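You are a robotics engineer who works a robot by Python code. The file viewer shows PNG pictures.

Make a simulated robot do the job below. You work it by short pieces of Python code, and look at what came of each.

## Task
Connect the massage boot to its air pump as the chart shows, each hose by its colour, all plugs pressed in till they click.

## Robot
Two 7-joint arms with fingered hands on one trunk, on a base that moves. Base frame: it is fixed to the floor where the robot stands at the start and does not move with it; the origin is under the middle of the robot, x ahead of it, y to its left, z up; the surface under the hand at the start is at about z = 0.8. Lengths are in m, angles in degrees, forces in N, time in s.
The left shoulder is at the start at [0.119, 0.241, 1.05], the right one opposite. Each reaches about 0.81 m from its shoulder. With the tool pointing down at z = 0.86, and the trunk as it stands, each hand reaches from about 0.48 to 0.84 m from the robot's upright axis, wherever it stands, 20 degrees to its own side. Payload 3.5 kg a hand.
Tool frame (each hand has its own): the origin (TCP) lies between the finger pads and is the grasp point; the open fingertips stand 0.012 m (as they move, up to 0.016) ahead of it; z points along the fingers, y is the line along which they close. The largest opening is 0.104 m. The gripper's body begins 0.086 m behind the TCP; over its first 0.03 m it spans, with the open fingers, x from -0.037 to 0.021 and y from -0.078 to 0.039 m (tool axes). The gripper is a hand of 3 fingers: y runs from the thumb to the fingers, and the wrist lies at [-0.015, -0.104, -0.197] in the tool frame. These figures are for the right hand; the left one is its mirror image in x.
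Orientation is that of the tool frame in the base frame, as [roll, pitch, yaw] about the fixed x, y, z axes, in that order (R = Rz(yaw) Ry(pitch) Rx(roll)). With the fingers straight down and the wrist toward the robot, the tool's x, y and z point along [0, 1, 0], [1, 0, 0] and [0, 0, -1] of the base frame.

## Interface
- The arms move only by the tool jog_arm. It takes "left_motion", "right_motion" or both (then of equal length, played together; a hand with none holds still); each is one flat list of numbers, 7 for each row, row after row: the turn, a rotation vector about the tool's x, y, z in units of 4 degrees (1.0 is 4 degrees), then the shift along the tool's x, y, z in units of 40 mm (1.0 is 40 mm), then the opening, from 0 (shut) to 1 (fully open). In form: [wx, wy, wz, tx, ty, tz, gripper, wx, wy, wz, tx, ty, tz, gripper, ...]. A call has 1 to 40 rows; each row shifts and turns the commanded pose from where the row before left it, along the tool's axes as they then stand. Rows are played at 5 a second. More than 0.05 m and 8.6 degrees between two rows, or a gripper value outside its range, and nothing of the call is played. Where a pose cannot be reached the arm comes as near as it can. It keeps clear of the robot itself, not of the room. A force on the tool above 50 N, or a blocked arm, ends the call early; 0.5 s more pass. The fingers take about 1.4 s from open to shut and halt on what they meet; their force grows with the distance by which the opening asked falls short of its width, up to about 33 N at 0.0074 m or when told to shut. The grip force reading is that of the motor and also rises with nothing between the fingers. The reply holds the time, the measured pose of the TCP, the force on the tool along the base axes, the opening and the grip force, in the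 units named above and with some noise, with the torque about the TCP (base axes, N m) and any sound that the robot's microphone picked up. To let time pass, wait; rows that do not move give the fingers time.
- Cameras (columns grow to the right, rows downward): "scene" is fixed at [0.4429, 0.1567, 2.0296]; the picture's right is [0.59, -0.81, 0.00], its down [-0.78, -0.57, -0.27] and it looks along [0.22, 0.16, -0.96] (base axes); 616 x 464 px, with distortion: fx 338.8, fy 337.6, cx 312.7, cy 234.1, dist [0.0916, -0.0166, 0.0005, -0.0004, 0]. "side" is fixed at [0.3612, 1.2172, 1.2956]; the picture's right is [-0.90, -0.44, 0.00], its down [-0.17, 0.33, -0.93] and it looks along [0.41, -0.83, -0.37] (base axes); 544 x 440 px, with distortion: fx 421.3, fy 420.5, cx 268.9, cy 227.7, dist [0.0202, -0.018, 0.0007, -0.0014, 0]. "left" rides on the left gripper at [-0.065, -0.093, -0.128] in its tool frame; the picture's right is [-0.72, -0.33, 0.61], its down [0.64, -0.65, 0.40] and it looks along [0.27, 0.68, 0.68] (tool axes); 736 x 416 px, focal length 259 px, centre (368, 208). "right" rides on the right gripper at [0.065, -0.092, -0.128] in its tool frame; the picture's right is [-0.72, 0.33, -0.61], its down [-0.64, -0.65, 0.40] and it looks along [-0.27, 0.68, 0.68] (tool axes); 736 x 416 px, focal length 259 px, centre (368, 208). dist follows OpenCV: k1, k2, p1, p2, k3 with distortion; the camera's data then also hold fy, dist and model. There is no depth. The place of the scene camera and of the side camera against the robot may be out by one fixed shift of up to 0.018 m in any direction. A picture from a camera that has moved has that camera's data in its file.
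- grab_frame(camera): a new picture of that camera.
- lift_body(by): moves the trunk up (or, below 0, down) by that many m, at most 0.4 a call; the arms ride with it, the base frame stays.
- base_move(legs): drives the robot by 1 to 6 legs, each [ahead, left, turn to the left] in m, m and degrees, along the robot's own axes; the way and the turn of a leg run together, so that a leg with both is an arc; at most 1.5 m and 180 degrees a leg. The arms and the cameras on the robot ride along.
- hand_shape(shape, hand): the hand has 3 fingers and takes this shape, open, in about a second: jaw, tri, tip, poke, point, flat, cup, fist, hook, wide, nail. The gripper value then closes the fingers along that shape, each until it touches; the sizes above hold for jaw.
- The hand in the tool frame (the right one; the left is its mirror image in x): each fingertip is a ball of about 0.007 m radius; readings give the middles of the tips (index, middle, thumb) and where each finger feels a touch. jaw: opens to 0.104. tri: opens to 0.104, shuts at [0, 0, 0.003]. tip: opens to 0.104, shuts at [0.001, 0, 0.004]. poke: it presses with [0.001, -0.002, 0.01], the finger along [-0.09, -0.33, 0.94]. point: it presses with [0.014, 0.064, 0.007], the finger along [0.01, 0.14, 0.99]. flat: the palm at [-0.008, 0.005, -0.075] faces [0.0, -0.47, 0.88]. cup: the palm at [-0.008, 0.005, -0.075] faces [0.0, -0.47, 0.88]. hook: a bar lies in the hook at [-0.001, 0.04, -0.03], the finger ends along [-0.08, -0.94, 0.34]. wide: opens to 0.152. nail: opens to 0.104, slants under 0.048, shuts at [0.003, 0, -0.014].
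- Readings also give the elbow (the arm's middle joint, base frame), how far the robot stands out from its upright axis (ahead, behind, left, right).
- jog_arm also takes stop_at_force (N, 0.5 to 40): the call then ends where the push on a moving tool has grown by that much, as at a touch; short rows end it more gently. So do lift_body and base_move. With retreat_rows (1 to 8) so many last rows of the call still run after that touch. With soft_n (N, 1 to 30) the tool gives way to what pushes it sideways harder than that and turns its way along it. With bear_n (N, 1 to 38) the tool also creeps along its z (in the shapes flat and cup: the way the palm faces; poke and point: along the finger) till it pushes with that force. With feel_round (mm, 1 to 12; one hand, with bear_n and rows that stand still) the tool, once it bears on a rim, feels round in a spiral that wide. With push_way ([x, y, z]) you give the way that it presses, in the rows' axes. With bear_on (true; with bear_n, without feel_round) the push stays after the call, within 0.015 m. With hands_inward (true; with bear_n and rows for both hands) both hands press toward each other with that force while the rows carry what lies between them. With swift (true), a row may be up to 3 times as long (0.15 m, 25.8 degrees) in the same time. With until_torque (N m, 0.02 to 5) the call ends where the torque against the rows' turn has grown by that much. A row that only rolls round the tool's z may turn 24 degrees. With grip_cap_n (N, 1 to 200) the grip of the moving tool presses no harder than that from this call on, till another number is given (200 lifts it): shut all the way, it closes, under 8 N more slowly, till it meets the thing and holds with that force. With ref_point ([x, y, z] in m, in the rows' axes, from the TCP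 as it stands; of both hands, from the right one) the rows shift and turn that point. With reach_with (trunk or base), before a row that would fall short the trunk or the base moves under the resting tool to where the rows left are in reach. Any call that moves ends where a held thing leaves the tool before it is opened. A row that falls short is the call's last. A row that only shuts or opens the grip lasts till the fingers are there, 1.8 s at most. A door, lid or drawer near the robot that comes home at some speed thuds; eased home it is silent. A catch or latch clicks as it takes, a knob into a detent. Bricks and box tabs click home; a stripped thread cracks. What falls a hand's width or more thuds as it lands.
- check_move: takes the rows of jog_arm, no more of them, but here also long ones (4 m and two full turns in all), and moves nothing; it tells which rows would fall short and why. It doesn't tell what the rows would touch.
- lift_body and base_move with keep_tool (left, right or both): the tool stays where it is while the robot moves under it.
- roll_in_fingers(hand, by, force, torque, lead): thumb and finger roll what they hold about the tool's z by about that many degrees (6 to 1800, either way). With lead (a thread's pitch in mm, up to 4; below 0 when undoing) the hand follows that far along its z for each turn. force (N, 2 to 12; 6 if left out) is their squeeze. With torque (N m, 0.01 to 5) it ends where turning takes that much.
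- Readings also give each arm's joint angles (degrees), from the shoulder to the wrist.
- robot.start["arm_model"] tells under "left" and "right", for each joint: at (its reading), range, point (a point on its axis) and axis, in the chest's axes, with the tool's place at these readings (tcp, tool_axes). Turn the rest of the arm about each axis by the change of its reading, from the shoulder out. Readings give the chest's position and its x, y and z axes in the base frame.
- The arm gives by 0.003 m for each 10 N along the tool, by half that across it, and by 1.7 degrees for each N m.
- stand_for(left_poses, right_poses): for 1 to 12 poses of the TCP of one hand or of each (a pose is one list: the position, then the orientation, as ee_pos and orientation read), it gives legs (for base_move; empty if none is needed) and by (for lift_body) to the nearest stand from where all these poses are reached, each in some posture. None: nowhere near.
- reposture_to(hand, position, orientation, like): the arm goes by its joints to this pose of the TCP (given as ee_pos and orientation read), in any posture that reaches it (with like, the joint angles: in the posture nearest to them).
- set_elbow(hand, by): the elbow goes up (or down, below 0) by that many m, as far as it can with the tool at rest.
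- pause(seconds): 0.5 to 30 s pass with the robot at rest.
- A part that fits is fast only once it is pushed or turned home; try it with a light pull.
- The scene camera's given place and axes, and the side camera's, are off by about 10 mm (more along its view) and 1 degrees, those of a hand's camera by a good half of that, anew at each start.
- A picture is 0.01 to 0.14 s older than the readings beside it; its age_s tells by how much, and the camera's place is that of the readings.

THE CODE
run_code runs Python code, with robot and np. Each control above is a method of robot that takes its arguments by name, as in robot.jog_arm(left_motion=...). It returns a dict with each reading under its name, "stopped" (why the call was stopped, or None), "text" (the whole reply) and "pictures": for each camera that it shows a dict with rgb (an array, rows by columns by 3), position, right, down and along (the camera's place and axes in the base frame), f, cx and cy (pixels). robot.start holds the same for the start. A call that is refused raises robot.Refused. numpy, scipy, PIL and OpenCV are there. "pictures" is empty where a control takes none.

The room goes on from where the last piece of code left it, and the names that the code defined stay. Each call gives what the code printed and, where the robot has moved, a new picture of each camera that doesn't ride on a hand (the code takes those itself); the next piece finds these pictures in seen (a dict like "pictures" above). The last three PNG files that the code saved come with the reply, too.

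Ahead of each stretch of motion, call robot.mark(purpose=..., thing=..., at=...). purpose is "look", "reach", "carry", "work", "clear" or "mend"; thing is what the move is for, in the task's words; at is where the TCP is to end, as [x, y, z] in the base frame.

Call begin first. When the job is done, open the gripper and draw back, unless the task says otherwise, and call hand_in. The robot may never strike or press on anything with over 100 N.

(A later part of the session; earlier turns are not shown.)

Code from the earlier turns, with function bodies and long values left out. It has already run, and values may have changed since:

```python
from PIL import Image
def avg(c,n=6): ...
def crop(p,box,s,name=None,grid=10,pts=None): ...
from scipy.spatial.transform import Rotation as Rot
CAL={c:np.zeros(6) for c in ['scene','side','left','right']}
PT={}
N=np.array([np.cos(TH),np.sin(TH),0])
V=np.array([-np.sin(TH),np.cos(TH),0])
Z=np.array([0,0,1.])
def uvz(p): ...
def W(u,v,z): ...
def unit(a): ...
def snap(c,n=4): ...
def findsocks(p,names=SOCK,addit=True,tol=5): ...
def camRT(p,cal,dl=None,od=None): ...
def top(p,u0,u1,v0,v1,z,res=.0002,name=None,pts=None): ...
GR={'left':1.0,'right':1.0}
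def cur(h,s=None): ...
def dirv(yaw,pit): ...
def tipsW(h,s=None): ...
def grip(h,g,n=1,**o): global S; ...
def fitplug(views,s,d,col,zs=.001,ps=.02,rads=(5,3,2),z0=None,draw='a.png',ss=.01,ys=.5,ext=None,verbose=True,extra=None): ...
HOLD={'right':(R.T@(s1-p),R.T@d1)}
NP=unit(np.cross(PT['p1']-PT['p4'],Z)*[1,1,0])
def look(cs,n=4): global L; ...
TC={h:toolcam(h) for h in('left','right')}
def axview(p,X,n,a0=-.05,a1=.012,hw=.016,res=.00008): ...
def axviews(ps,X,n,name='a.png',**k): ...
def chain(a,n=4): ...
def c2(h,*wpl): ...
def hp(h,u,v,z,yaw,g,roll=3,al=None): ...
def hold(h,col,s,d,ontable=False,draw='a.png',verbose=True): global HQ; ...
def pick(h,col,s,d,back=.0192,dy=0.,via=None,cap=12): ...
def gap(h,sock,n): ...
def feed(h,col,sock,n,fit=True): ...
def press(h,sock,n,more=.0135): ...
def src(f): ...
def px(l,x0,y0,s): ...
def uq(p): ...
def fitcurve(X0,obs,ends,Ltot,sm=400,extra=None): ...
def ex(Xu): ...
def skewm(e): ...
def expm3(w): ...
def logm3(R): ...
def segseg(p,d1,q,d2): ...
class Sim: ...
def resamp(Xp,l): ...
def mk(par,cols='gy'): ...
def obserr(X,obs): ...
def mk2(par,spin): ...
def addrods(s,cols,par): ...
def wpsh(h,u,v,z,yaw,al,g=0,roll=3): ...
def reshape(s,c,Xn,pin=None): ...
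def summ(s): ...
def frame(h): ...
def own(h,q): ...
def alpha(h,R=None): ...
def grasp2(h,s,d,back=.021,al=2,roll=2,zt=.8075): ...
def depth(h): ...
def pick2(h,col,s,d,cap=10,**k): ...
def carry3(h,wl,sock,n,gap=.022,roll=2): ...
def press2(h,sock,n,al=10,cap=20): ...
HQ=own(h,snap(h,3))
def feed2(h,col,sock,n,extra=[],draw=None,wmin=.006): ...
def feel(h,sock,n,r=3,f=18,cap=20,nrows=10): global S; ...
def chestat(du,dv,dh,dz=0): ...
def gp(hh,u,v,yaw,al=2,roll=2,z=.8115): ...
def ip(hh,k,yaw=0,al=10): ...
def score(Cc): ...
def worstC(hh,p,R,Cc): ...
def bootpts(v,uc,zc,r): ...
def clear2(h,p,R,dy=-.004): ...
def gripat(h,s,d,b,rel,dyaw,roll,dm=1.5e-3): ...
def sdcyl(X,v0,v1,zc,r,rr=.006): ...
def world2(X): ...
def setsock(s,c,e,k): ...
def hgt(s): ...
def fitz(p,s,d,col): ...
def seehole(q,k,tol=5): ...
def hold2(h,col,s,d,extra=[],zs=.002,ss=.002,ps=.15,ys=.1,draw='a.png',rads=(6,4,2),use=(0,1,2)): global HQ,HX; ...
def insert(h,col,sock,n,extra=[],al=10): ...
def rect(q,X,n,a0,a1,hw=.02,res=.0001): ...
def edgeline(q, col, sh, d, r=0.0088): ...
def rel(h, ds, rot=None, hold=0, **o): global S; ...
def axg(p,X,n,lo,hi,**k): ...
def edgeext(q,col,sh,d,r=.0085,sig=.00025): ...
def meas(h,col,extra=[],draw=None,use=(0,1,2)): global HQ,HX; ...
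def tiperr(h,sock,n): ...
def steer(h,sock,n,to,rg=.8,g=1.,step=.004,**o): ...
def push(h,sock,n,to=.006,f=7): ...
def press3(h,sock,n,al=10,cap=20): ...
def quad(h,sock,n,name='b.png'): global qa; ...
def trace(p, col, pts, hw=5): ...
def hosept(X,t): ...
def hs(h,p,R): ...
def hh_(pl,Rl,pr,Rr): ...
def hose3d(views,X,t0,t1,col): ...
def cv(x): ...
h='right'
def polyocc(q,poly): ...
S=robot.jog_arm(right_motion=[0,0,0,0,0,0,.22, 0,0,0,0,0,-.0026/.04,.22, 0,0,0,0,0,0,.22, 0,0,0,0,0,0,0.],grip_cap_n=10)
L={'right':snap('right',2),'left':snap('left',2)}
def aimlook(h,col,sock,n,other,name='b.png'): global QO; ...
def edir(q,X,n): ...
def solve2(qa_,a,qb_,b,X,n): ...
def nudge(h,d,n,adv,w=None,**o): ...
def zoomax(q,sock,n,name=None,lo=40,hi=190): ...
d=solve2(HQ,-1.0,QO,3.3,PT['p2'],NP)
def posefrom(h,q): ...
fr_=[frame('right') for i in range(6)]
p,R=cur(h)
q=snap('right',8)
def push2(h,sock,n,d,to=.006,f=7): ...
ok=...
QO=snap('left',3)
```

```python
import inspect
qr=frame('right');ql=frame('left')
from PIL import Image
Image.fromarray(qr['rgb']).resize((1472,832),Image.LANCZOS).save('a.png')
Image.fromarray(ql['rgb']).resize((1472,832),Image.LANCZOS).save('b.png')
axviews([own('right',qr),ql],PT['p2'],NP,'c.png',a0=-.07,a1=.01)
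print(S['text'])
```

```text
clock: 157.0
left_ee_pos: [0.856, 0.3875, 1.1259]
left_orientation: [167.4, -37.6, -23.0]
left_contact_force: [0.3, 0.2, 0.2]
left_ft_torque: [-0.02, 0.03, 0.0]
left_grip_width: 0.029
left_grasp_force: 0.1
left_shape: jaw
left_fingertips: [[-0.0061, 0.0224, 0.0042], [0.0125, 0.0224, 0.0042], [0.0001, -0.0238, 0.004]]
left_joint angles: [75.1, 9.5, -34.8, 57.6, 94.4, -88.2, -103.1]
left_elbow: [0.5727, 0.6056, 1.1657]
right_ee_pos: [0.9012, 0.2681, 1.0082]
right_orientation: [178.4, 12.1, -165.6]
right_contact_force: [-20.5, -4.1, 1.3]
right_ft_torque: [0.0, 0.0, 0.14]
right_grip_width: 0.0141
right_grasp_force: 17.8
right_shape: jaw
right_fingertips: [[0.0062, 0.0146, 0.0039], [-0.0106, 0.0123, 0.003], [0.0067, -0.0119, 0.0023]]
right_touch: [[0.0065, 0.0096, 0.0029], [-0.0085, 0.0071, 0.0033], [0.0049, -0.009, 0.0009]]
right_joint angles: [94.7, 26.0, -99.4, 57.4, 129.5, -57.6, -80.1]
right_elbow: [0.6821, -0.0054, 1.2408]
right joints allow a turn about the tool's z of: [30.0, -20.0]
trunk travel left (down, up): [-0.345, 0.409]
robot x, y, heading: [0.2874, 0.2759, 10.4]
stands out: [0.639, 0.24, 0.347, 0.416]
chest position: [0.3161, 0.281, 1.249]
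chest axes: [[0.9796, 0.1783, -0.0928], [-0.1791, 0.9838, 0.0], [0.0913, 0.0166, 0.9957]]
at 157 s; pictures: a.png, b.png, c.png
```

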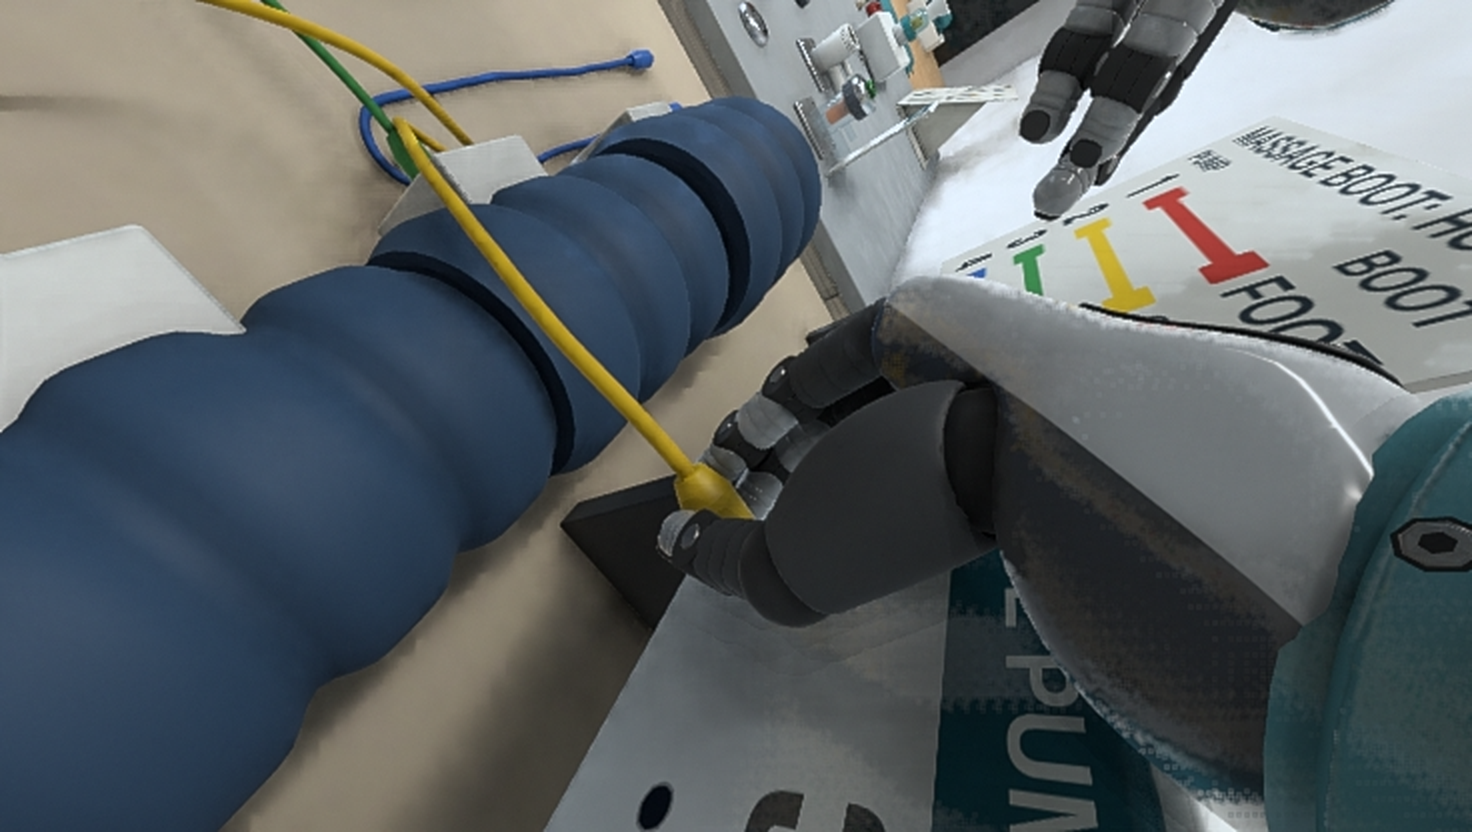

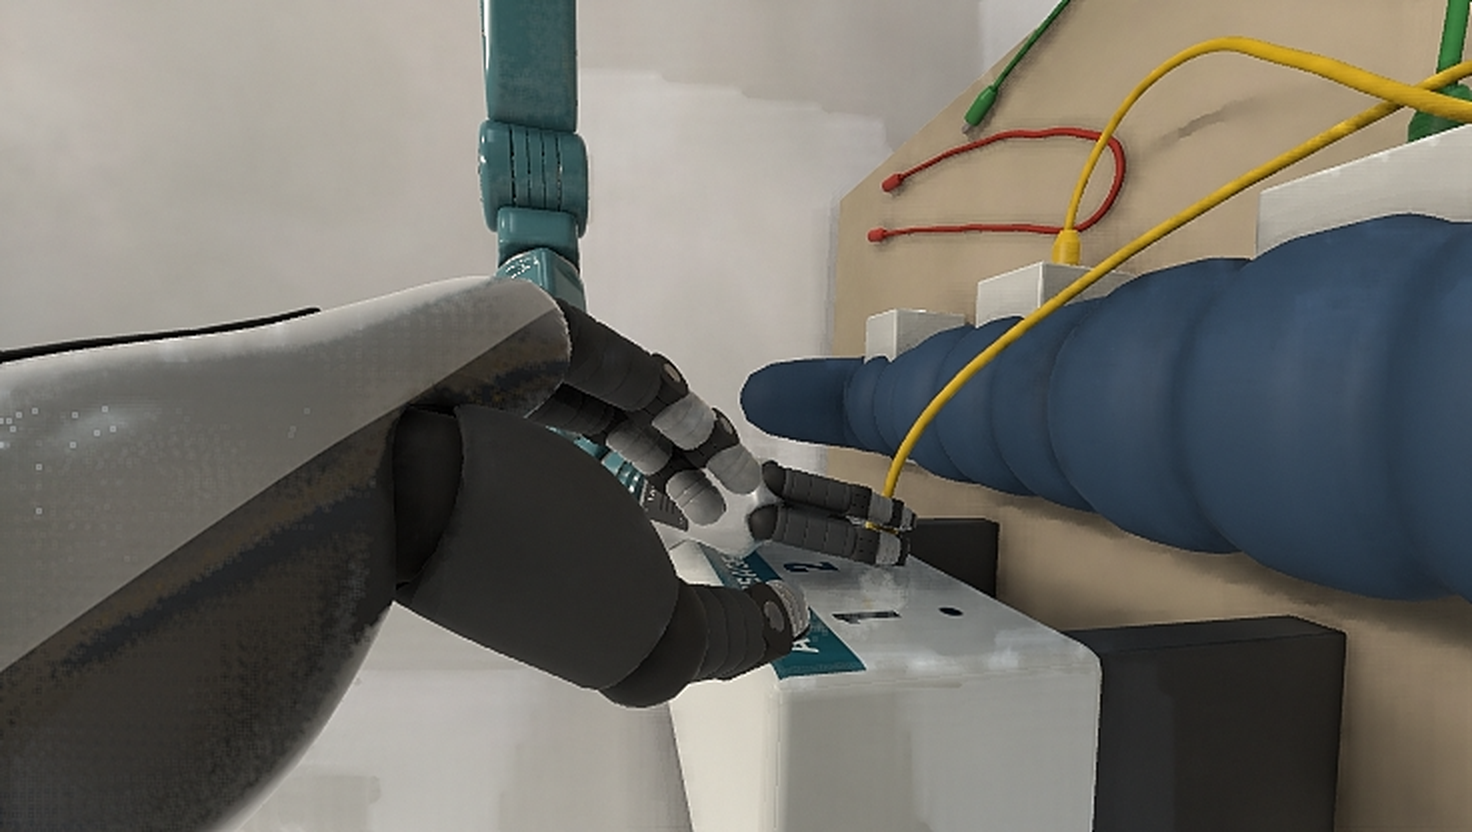

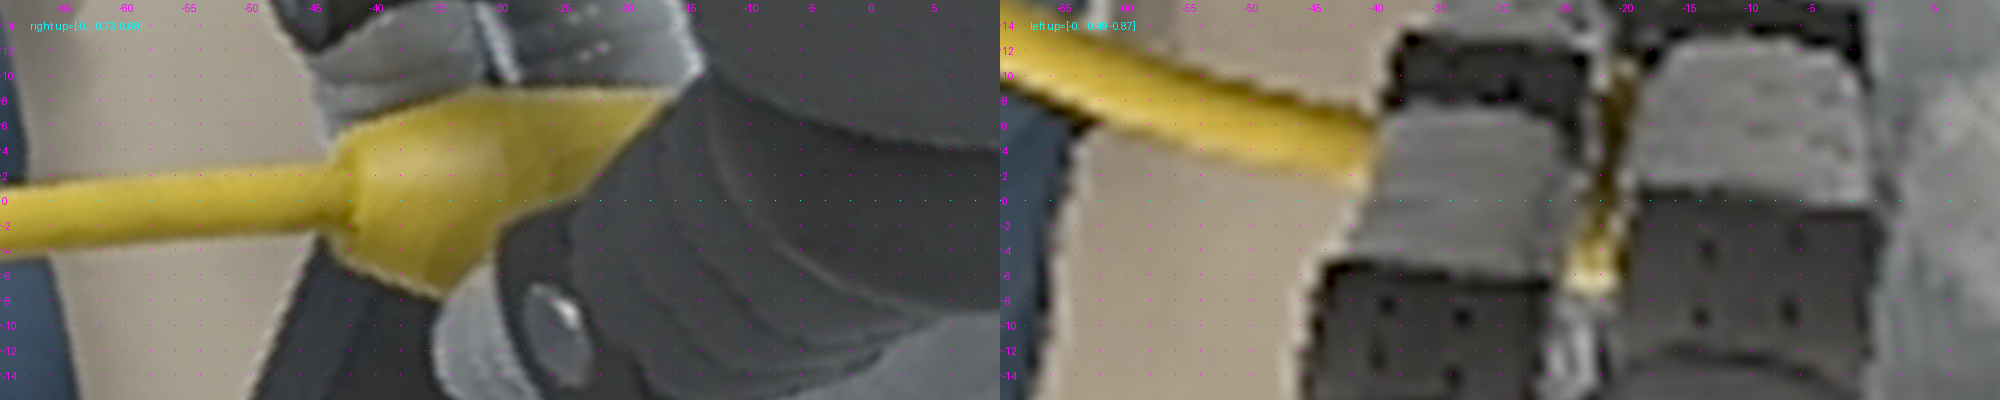

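```python
qr=snap('right',3);ql=snap('left',4);qr2=own('right',qr)
ims=[axview(qr2,PT['p3'],NP,a0=-.02,a1=.02),axview(ql,PT['p1'],NP,a0=-.02,a1=.02)]
im=Image.new('RGB',(1000,400));im.paste(ims[0],(0,0));im.paste(ims[1],(500,0));im.save('a.png')
axviews([qr2,ql],PT['p2'],NP,'c.png',a0=-.07,a1=.01)
print([uvz(t) for t in tipsW('right')], uvz(N),uvz(NP), np.degrees(np.arctan2(N[1],N[0])))
p,R=cur('right');print(uvz(R[:,0]),uvz(R[:,1]),uvz(R[:,2]))
```

```text
[array([0.9237, 0.1484, 1.0035]), array([0.9401, 0.1478, 1.0078]), array([0.9259, 0.122 , 1.0042])] [ 1. -0.  0.] [ 1.      0.0039 -0.    ] 8.35
[-0.9723 -0.1031 -0.2096] [-0.1112  0.9934  0.0273] [ 0.2054  0.0499 -0.9774]
at 157 s; pictures: a.png, c.png
```

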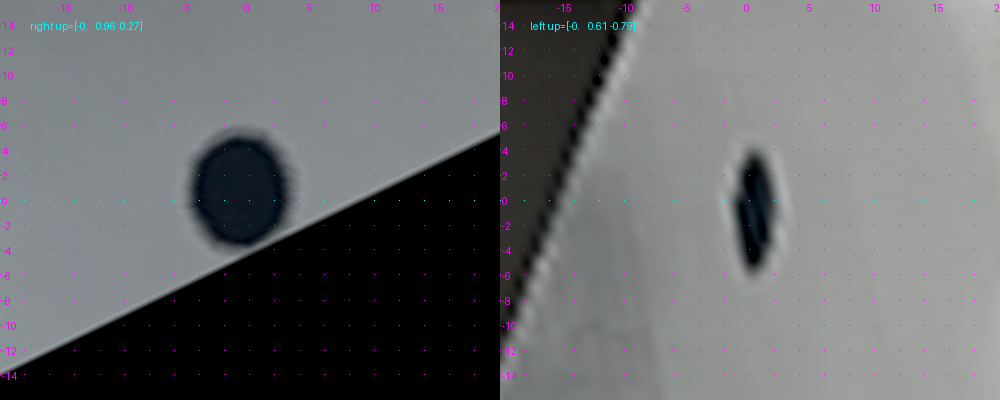

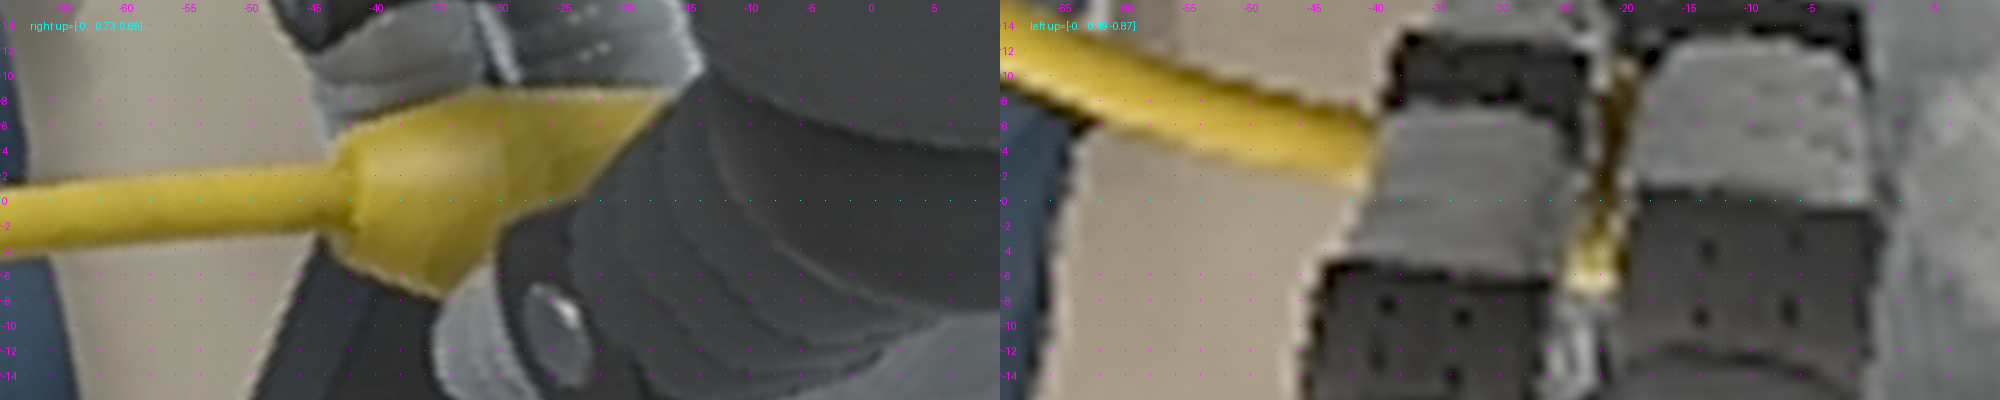

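```python
robot.mark(purpose='work',thing='yellow hose plug in pump socket 2',at=[float(x) for x in W(0.936,0.132,1.011)])
d=-.0024*V+.003*Z-.0005*N
rel('right',[d/2,d/2],hold=2,stop_at_force=8)
print(S['right_ft_torque'])
qr=own('right',frame('right'));ql=snap('left',3)
axviews([qr,ql],PT['p2'],NP,'c.png',a0=-.07,a1=.01)
print([uvz(t) for t in tipsW('right')])
```

```text
t 158.0 stopped None
right uvz [0.9317 0.1342 1.0098] rpy [178.6, 12.2, -165.5] F(uvz) [-18.2   1.7  -2.9] w 0.014 gf 18.0 
   tips [[0.0062, 0.0146, 0.0039], [-0.0096, 0.0133, 0.0043], [0.0067, -0.0119, 0.0023]] q [94.9, 26.2, -99.3, 57.6, 129.5, -57.8, -80.1] elbow [ 0.6719 -0.103   1.2391]
  > left_mean force: [0.07, 0.55, -0.57]
  > right_mean force: [-18.07, -0.19, -2.44]
  > right_touch: [[0.0063, 0.0101, 0.0028], [-0.0096, 0.0078, 0.0041], [0.005, -0.007, 0.0017]]
  > right joints allow a turn about the tool's z of: [30.0, -20.0]
   moved [ 0.0011 -0.0002  0.0016]
[-0.02, 0.04, 0.13]
[array([0.9248, 0.1483, 1.005 ]), array([0.9404, 0.1486, 1.0079]), array([0.927 , 0.1218, 1.0059])]
at 158 s; pictures: scene, side, c.png
```

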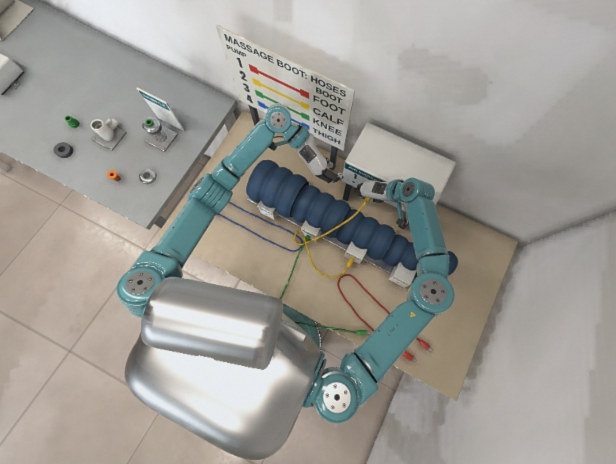

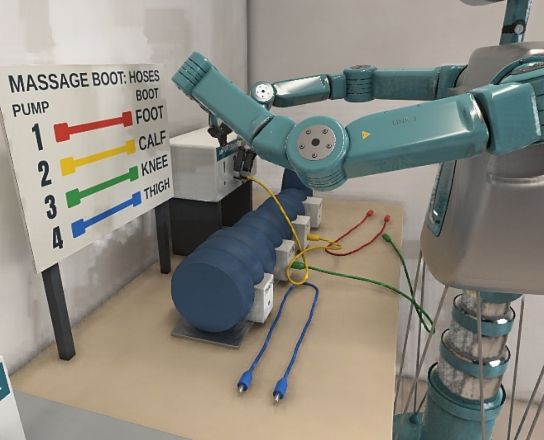

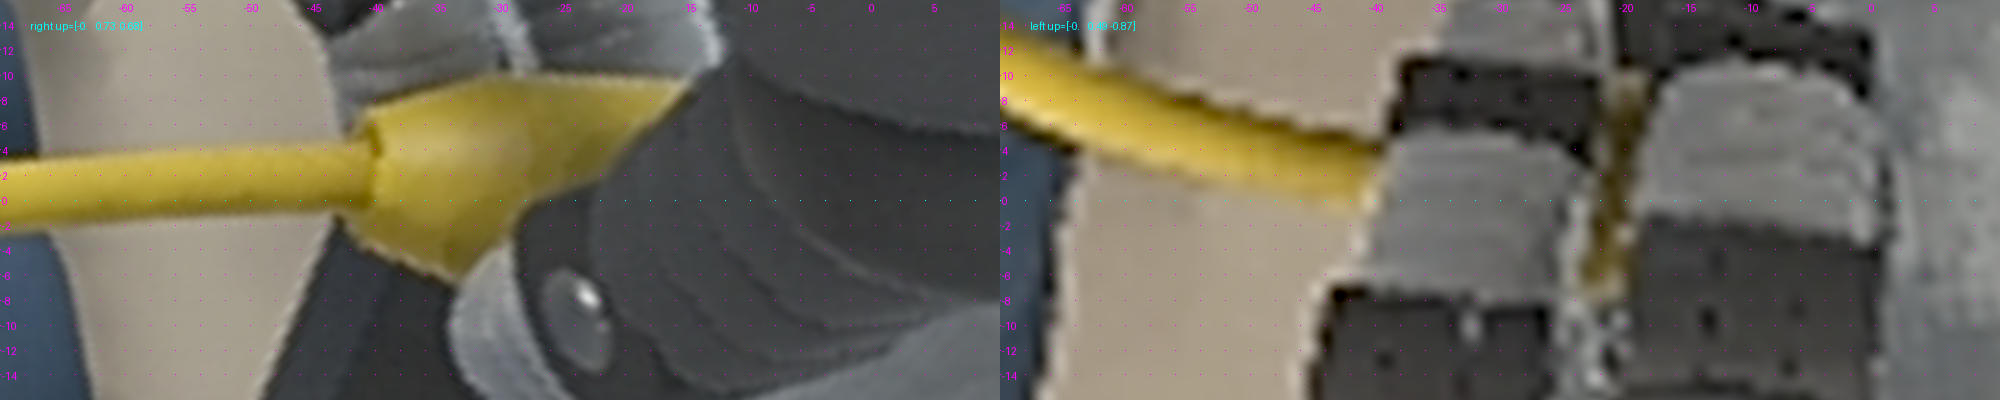

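```python
robot.mark(purpose='mend',thing='yellow hose plug in pump socket 2',at=[float(x) for x in W(0.919,0.132,1.0105)])
GR['right']=.2
rel('right',[-.002*N,-.001*N,-.004*N-.0005*V,-.005*N-.0005*V,-.003*N],hold=1)
qr=own('right',frame('right'));ql=snap('left',3)
axviews([qr,ql],PT['p2'],NP,'c.png',a0=-.07,a1=.01)
print([uvz(t) for t in tipsW('right')])
```

```text
t 159.4 stopped None
right uvz [0.9246 0.1304 1.0122] rpy [178.5, 13.0, -166.1] F(uvz) [0.2 1.  0. ] w 0.0216 gf 0.1 
   tips [[0.0068, 0.0167, 0.0048], [-0.01, 0.0172, 0.0043], [0.0066, -0.0153, 0.0022]] q [95.7, 29.3, -99.7, 63.6, 127.7, -54.9, -77.1] elbow [ 0.6637 -0.1202  1.2438]
  > right_touch: [-, [-0.0093, 0.0103, 0.0043], -]
  > right joints allow a turn about the tool's z of: [30.0, -40.0]
   moved [-0.007  -0.0038  0.0024]
[array([0.9174, 0.1466, 1.0064]), array([0.9335, 0.1487, 1.0107]), array([0.9203, 0.1147, 1.0082])]
at 159 s; pictures: scene, side, c.png
```

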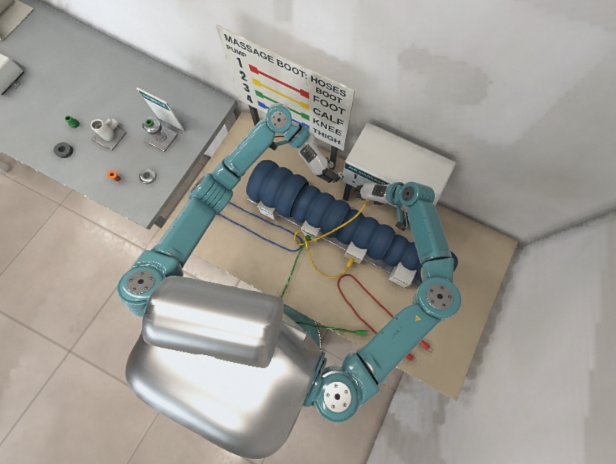

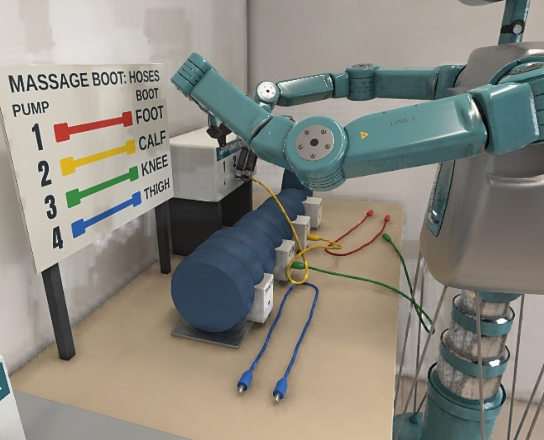

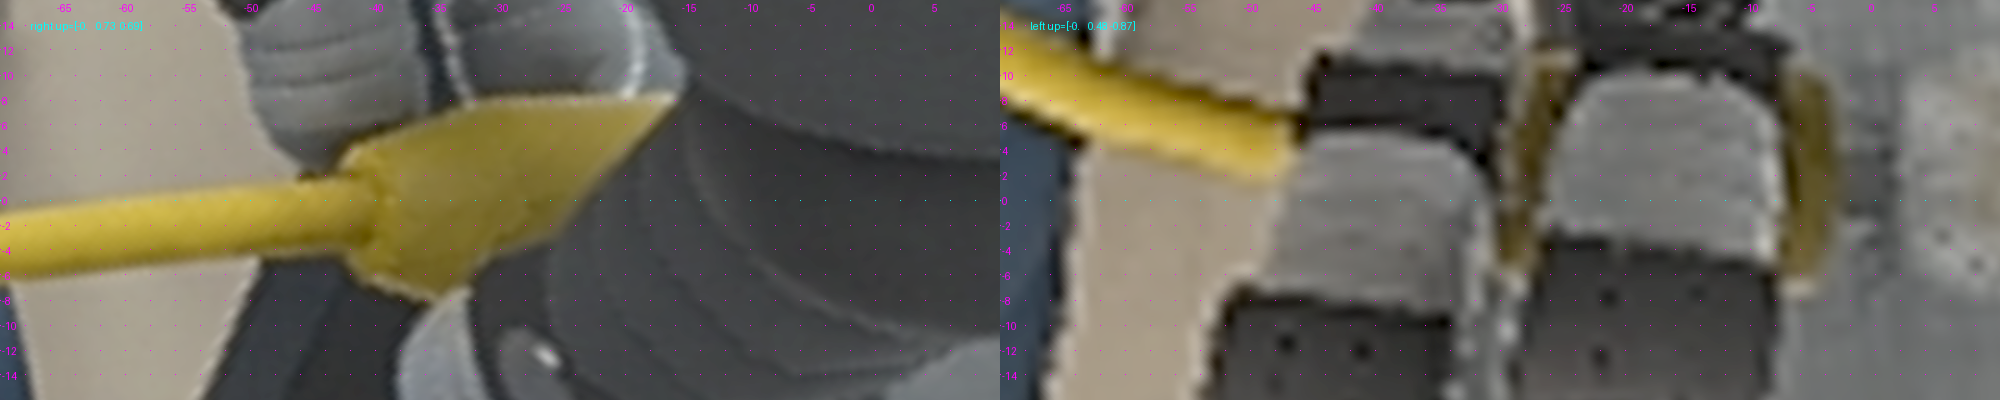

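```python
rel('right',[-.0042*N-.0035*Z],hold=1)
grip('right',0.,grip_cap_n=12)
qr=own('right',frame('right'));ql=snap('left',3)
axviews([qr,ql],PT['p2'],NP,'c.png',a0=-.07,a1=.01)
print([uvz(t) for t in tipsW('right')],S['right_ft_torque'])
```

```text
t 160.3 stopped None
right uvz [0.9216 0.1296 1.0091] rpy [178.2, 13.4, -166.2] F(uvz) [-0.2  1.1 -0.6] w 0.0212 gf 0.1 
   tips [[0.0068, 0.0167, 0.0048], [-0.0097, 0.0152, 0.004], [0.0066, -0.0153, 0.0022]] q [94.4, 30.0, -99.9, 64.9, 127.3, -53.3, -77.4] elbow [ 0.6658 -0.121   1.2453]
  > right_touch: [-, [-0.0105, 0.0109, 0.0032], -]
  > right joints allow a turn about the tool's z of: [30.0, -40.0]
   moved [-0.003  -0.0008 -0.0031]
t 161.6 stopped None
right uvz [0.9215 0.1297 1.0089] rpy [178.2, 13.3, -166.2] F(uvz) [-0.8  0.9  0.2] w 0.0124 gf 10.9 
   tips [[0.0063, 0.0117, 0.0037], [-0.011, 0.0147, 0.0038], [0.0007, -0.011, 0.0023]] q [94.4, 30.0, -99.9, 64.9, 127.3, -53.3, -77.4] elbow [ 0.6658 -0.121   1.2453]
  > left_mean force: [-0.27, 0.17, 0.01]
  > right_mean force: [-0.76, 0.73, -0.15]
  > right_touch: [[0.0041, 0.0079, 0.0014], [-0.0108, 0.0106, 0.0017], [-0.0017, -0.0053, 0.0013]]
  > right joints allow a turn about the tool's z of: [30.0, -40.0]
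[array([0.915 , 0.1409, 1.0042]), array([0.9315, 0.1455, 1.0082]), array([0.9225, 0.1188, 1.0062])] [0.02, 0.0, 0.0]
at 162 s; pictures: scene, side, c.png
```

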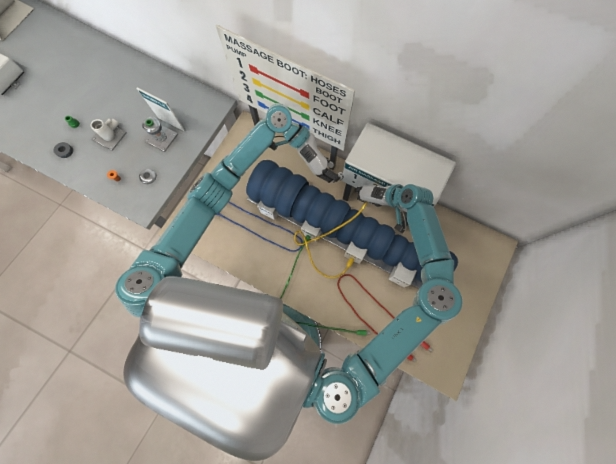

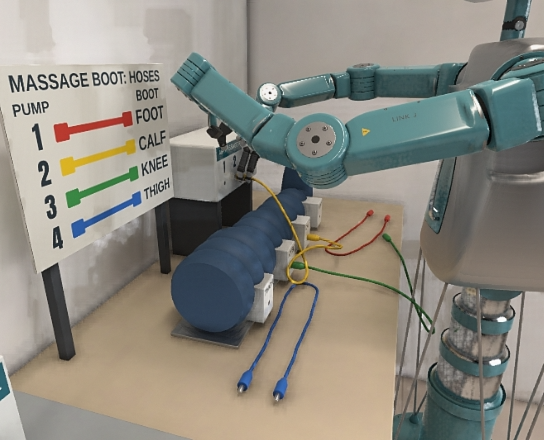

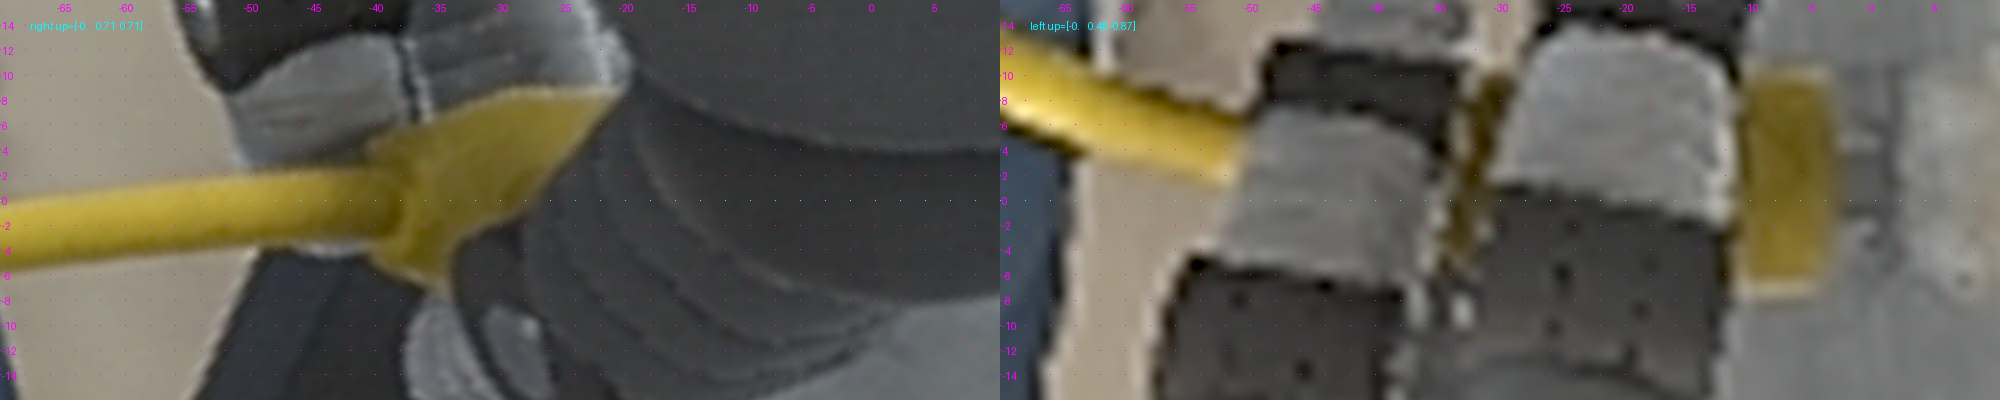

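```python
robot.mark(purpose='work',thing='yellow hose plug in pump socket 2',at=[float(x) for x in W(0.9275,0.130,1.012)])
rel('right',[.001*N+.004*Z,.003*N+.0005*Z,.003*N,.003*N,.003*N],hold=2,stop_at_force=22,grip_cap_n=16)
qr=own('right',frame('right'));ql=snap('left',3)
axviews([qr,ql],PT['p2'],NP,'c.png',a0=-.07,a1=.01)
print([uvz(t) for t in tipsW('right')],S['right_ft_torque'])
```

```text
t 163.2 stopped None
right uvz [0.9255 0.1319 1.0105] rpy [178.3, 12.5, -165.6] F(uvz) [-17.7  -1.3  -4.5] w 0.0106 gf 15.8 
   tips [[0.0074, 0.0112, 0.0044], [-0.011, 0.0147, 0.0038], [0.0041, -0.0097, 0.0027]] q [93.9, 27.9, -98.7, 60.5, 127.9, -56.3, -79.2] elbow [ 0.6694 -0.1139  1.2426]
  > left_mean force: [-0.04, 0.27, -0.02]
  > right_mean force: [-17.93, -3.27, -3.53]
  > right_touch: [[0.0048, 0.0091, 0.0013], [-0.0102, 0.0104, 0.0031], [0.0019, -0.0053, 0.0011]]
  > right joints allow a turn about the tool's z of: [30.0, -30.0]
   moved [0.004  0.0022 0.0016]
[array([0.918 , 0.1425, 1.0049]), array([0.9353, 0.1478, 1.0096]), array([0.9231, 0.122 , 1.0067])] [0.01, 0.03, 0.12]
at 163 s; pictures: scene, side, c.png
```

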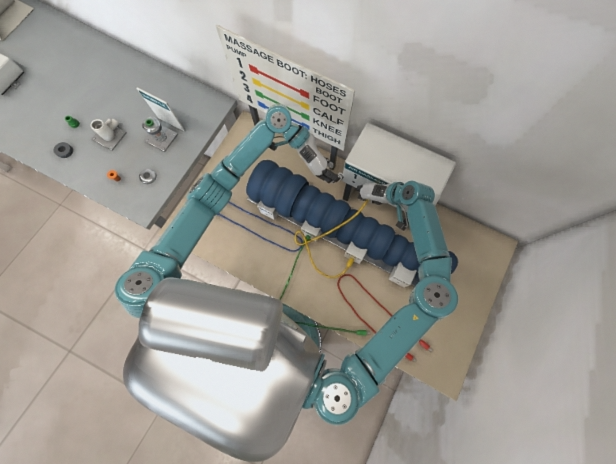

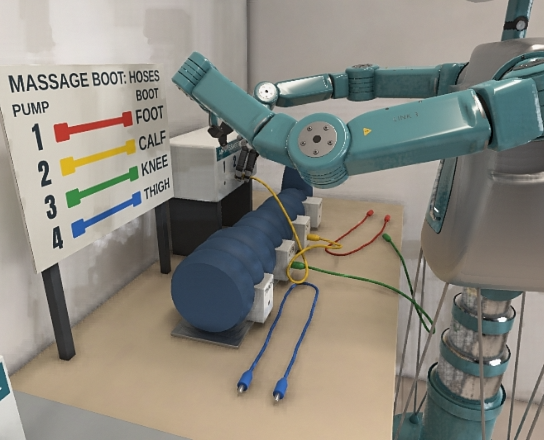

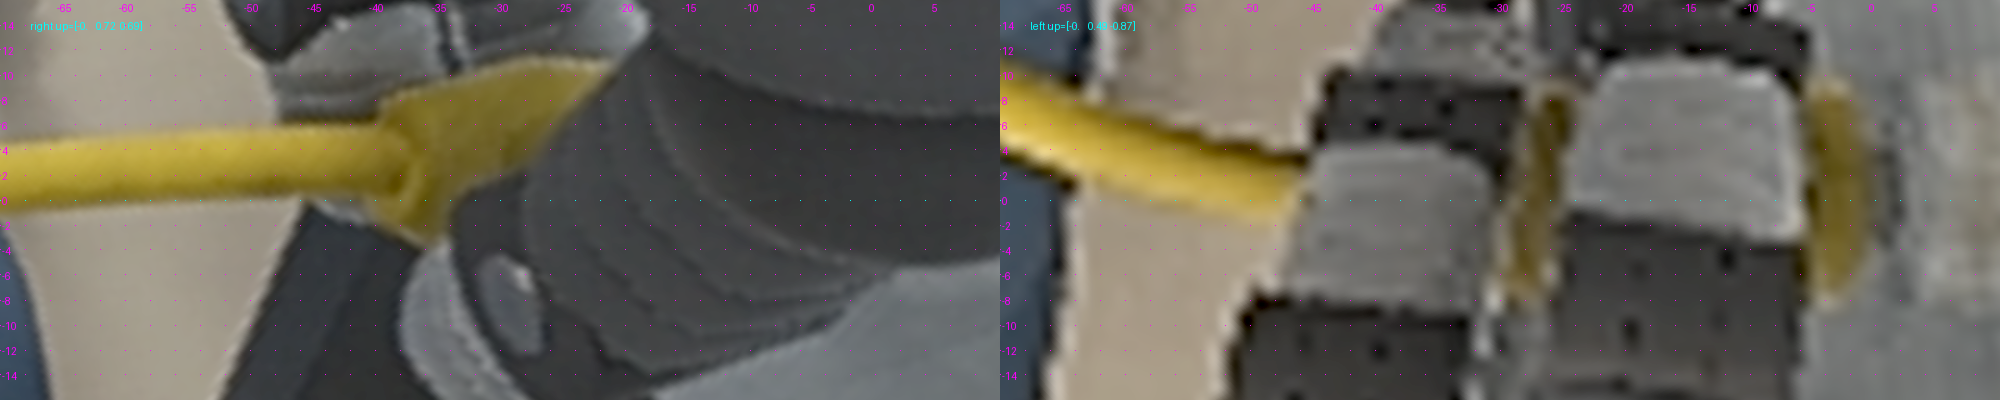

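```python
d=-.004*V-.0008*Z
rel('right',[d/2,d/2+.001*N,.001*N],hold=2,stop_at_force=10)
qr=own('right',frame('right'));ql=snap('left',3)
axviews([qr,ql],PT['p2'],NP,'c.png',a0=-.07,a1=.01)
print([uvz(t) for t in tipsW('right')],S['right_ft_torque'])
```

```text
t 164.5 stopped None
right uvz [0.9296 0.1285 1.0106] rpy [178.2, 12.9, -165.5] F(uvz) [-12.5   2.8  -3.2] w 0.0115 gf 16.0 
   tips [[0.0069, 0.0129, 0.004], [-0.0115, 0.0161, 0.004], [0.0046, -0.0086, 0.0018]] q [93.6, 27.7, -98.2, 59.3, 128.1, -56.9, -80.2] elbow [ 0.6688 -0.1124  1.2415]
  > left_mean force: [0.2, 0.3, -0.38]
  > right_mean force: [-16.35, 0.96, -4.32]
  > right_touch: [[0.0047, 0.0103, 0.0022], [-0.01, 0.0116, 0.0023], [0.0023, -0.0039, 0.0012]]
  > right joints allow a turn about the tool's z of: [30.0, -30.0]
  > heard: snap
   moved [ 0.0041 -0.0034  0.0001]
[array([0.9223, 0.1408, 1.0056]), array([0.9398, 0.1459, 1.0098]), array([0.9265, 0.1195, 1.0076])] [-0.01, -0.01, 0.12]
at 164 s; pictures: scene, side, c.png
```

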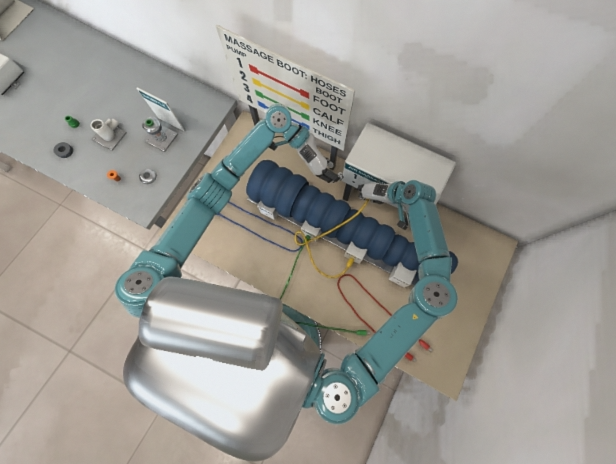

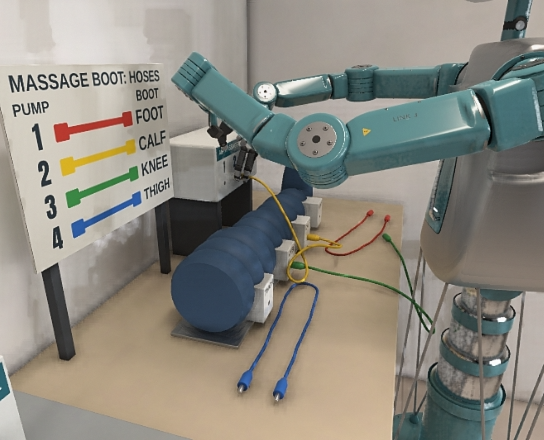

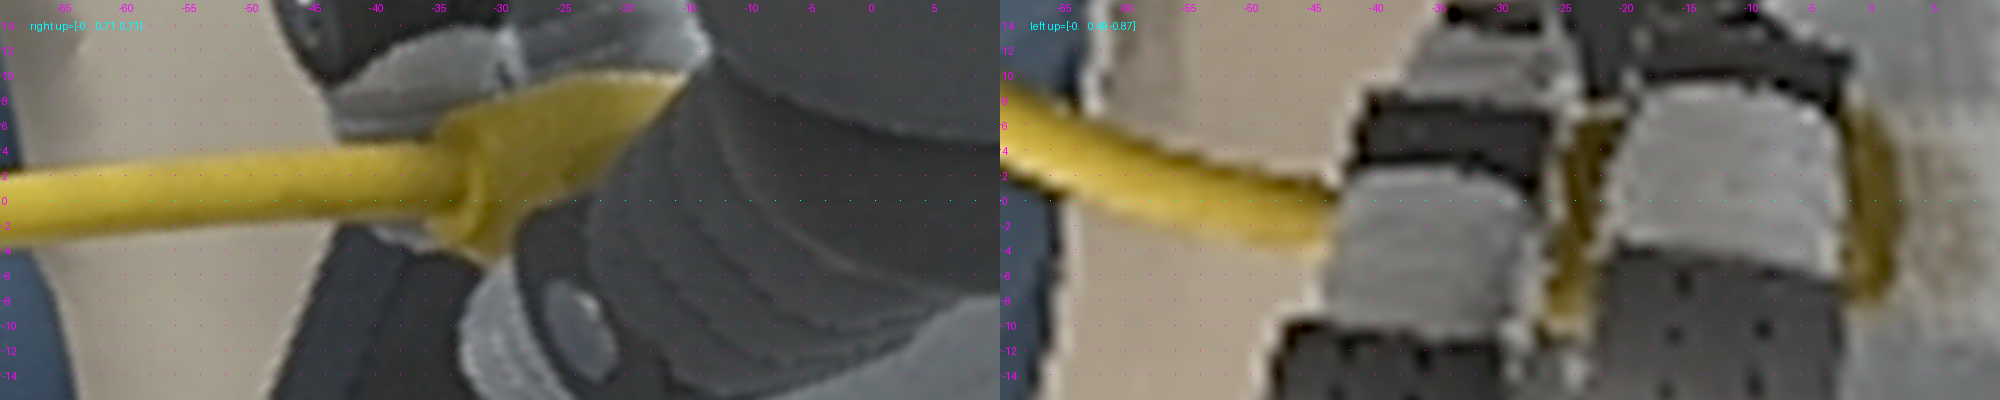

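```python
look(['scene','side','left'])
a=top(L['scene'],.47,.77,-.35,.15,.806,res=.0005);b=top(L['left'],.47,.77,-.35,.15,.806,res=.0005);c=top(L['side'],.47,.77,-.35,.15,.806,res=.0005)
im=Image.new('RGB',(2000,1200));im.paste(a,(0,0));im.paste(b,(1000,0));im.paste(c,(0,600));im.save('a.png')
sG,dG=fitplug([L['scene'],L['side'],L['left']],W(.558,-.076,.809),dirv(np.radians(-66),0),'g',z0=.809,draw='b.png')
crop(L['side'],(120,60,460,420),3,'c.png',grid=0)
```

```text
shoulder [ 0.5534 -0.072   0.8099] yaw -64.6 pitch -0.4 sd [0.0008 0.0009 0.0006] [3.1 1.1] n [18, 17, 34] rms 0.40
at 164 s; pictures: a.png, b.png, c.png
```

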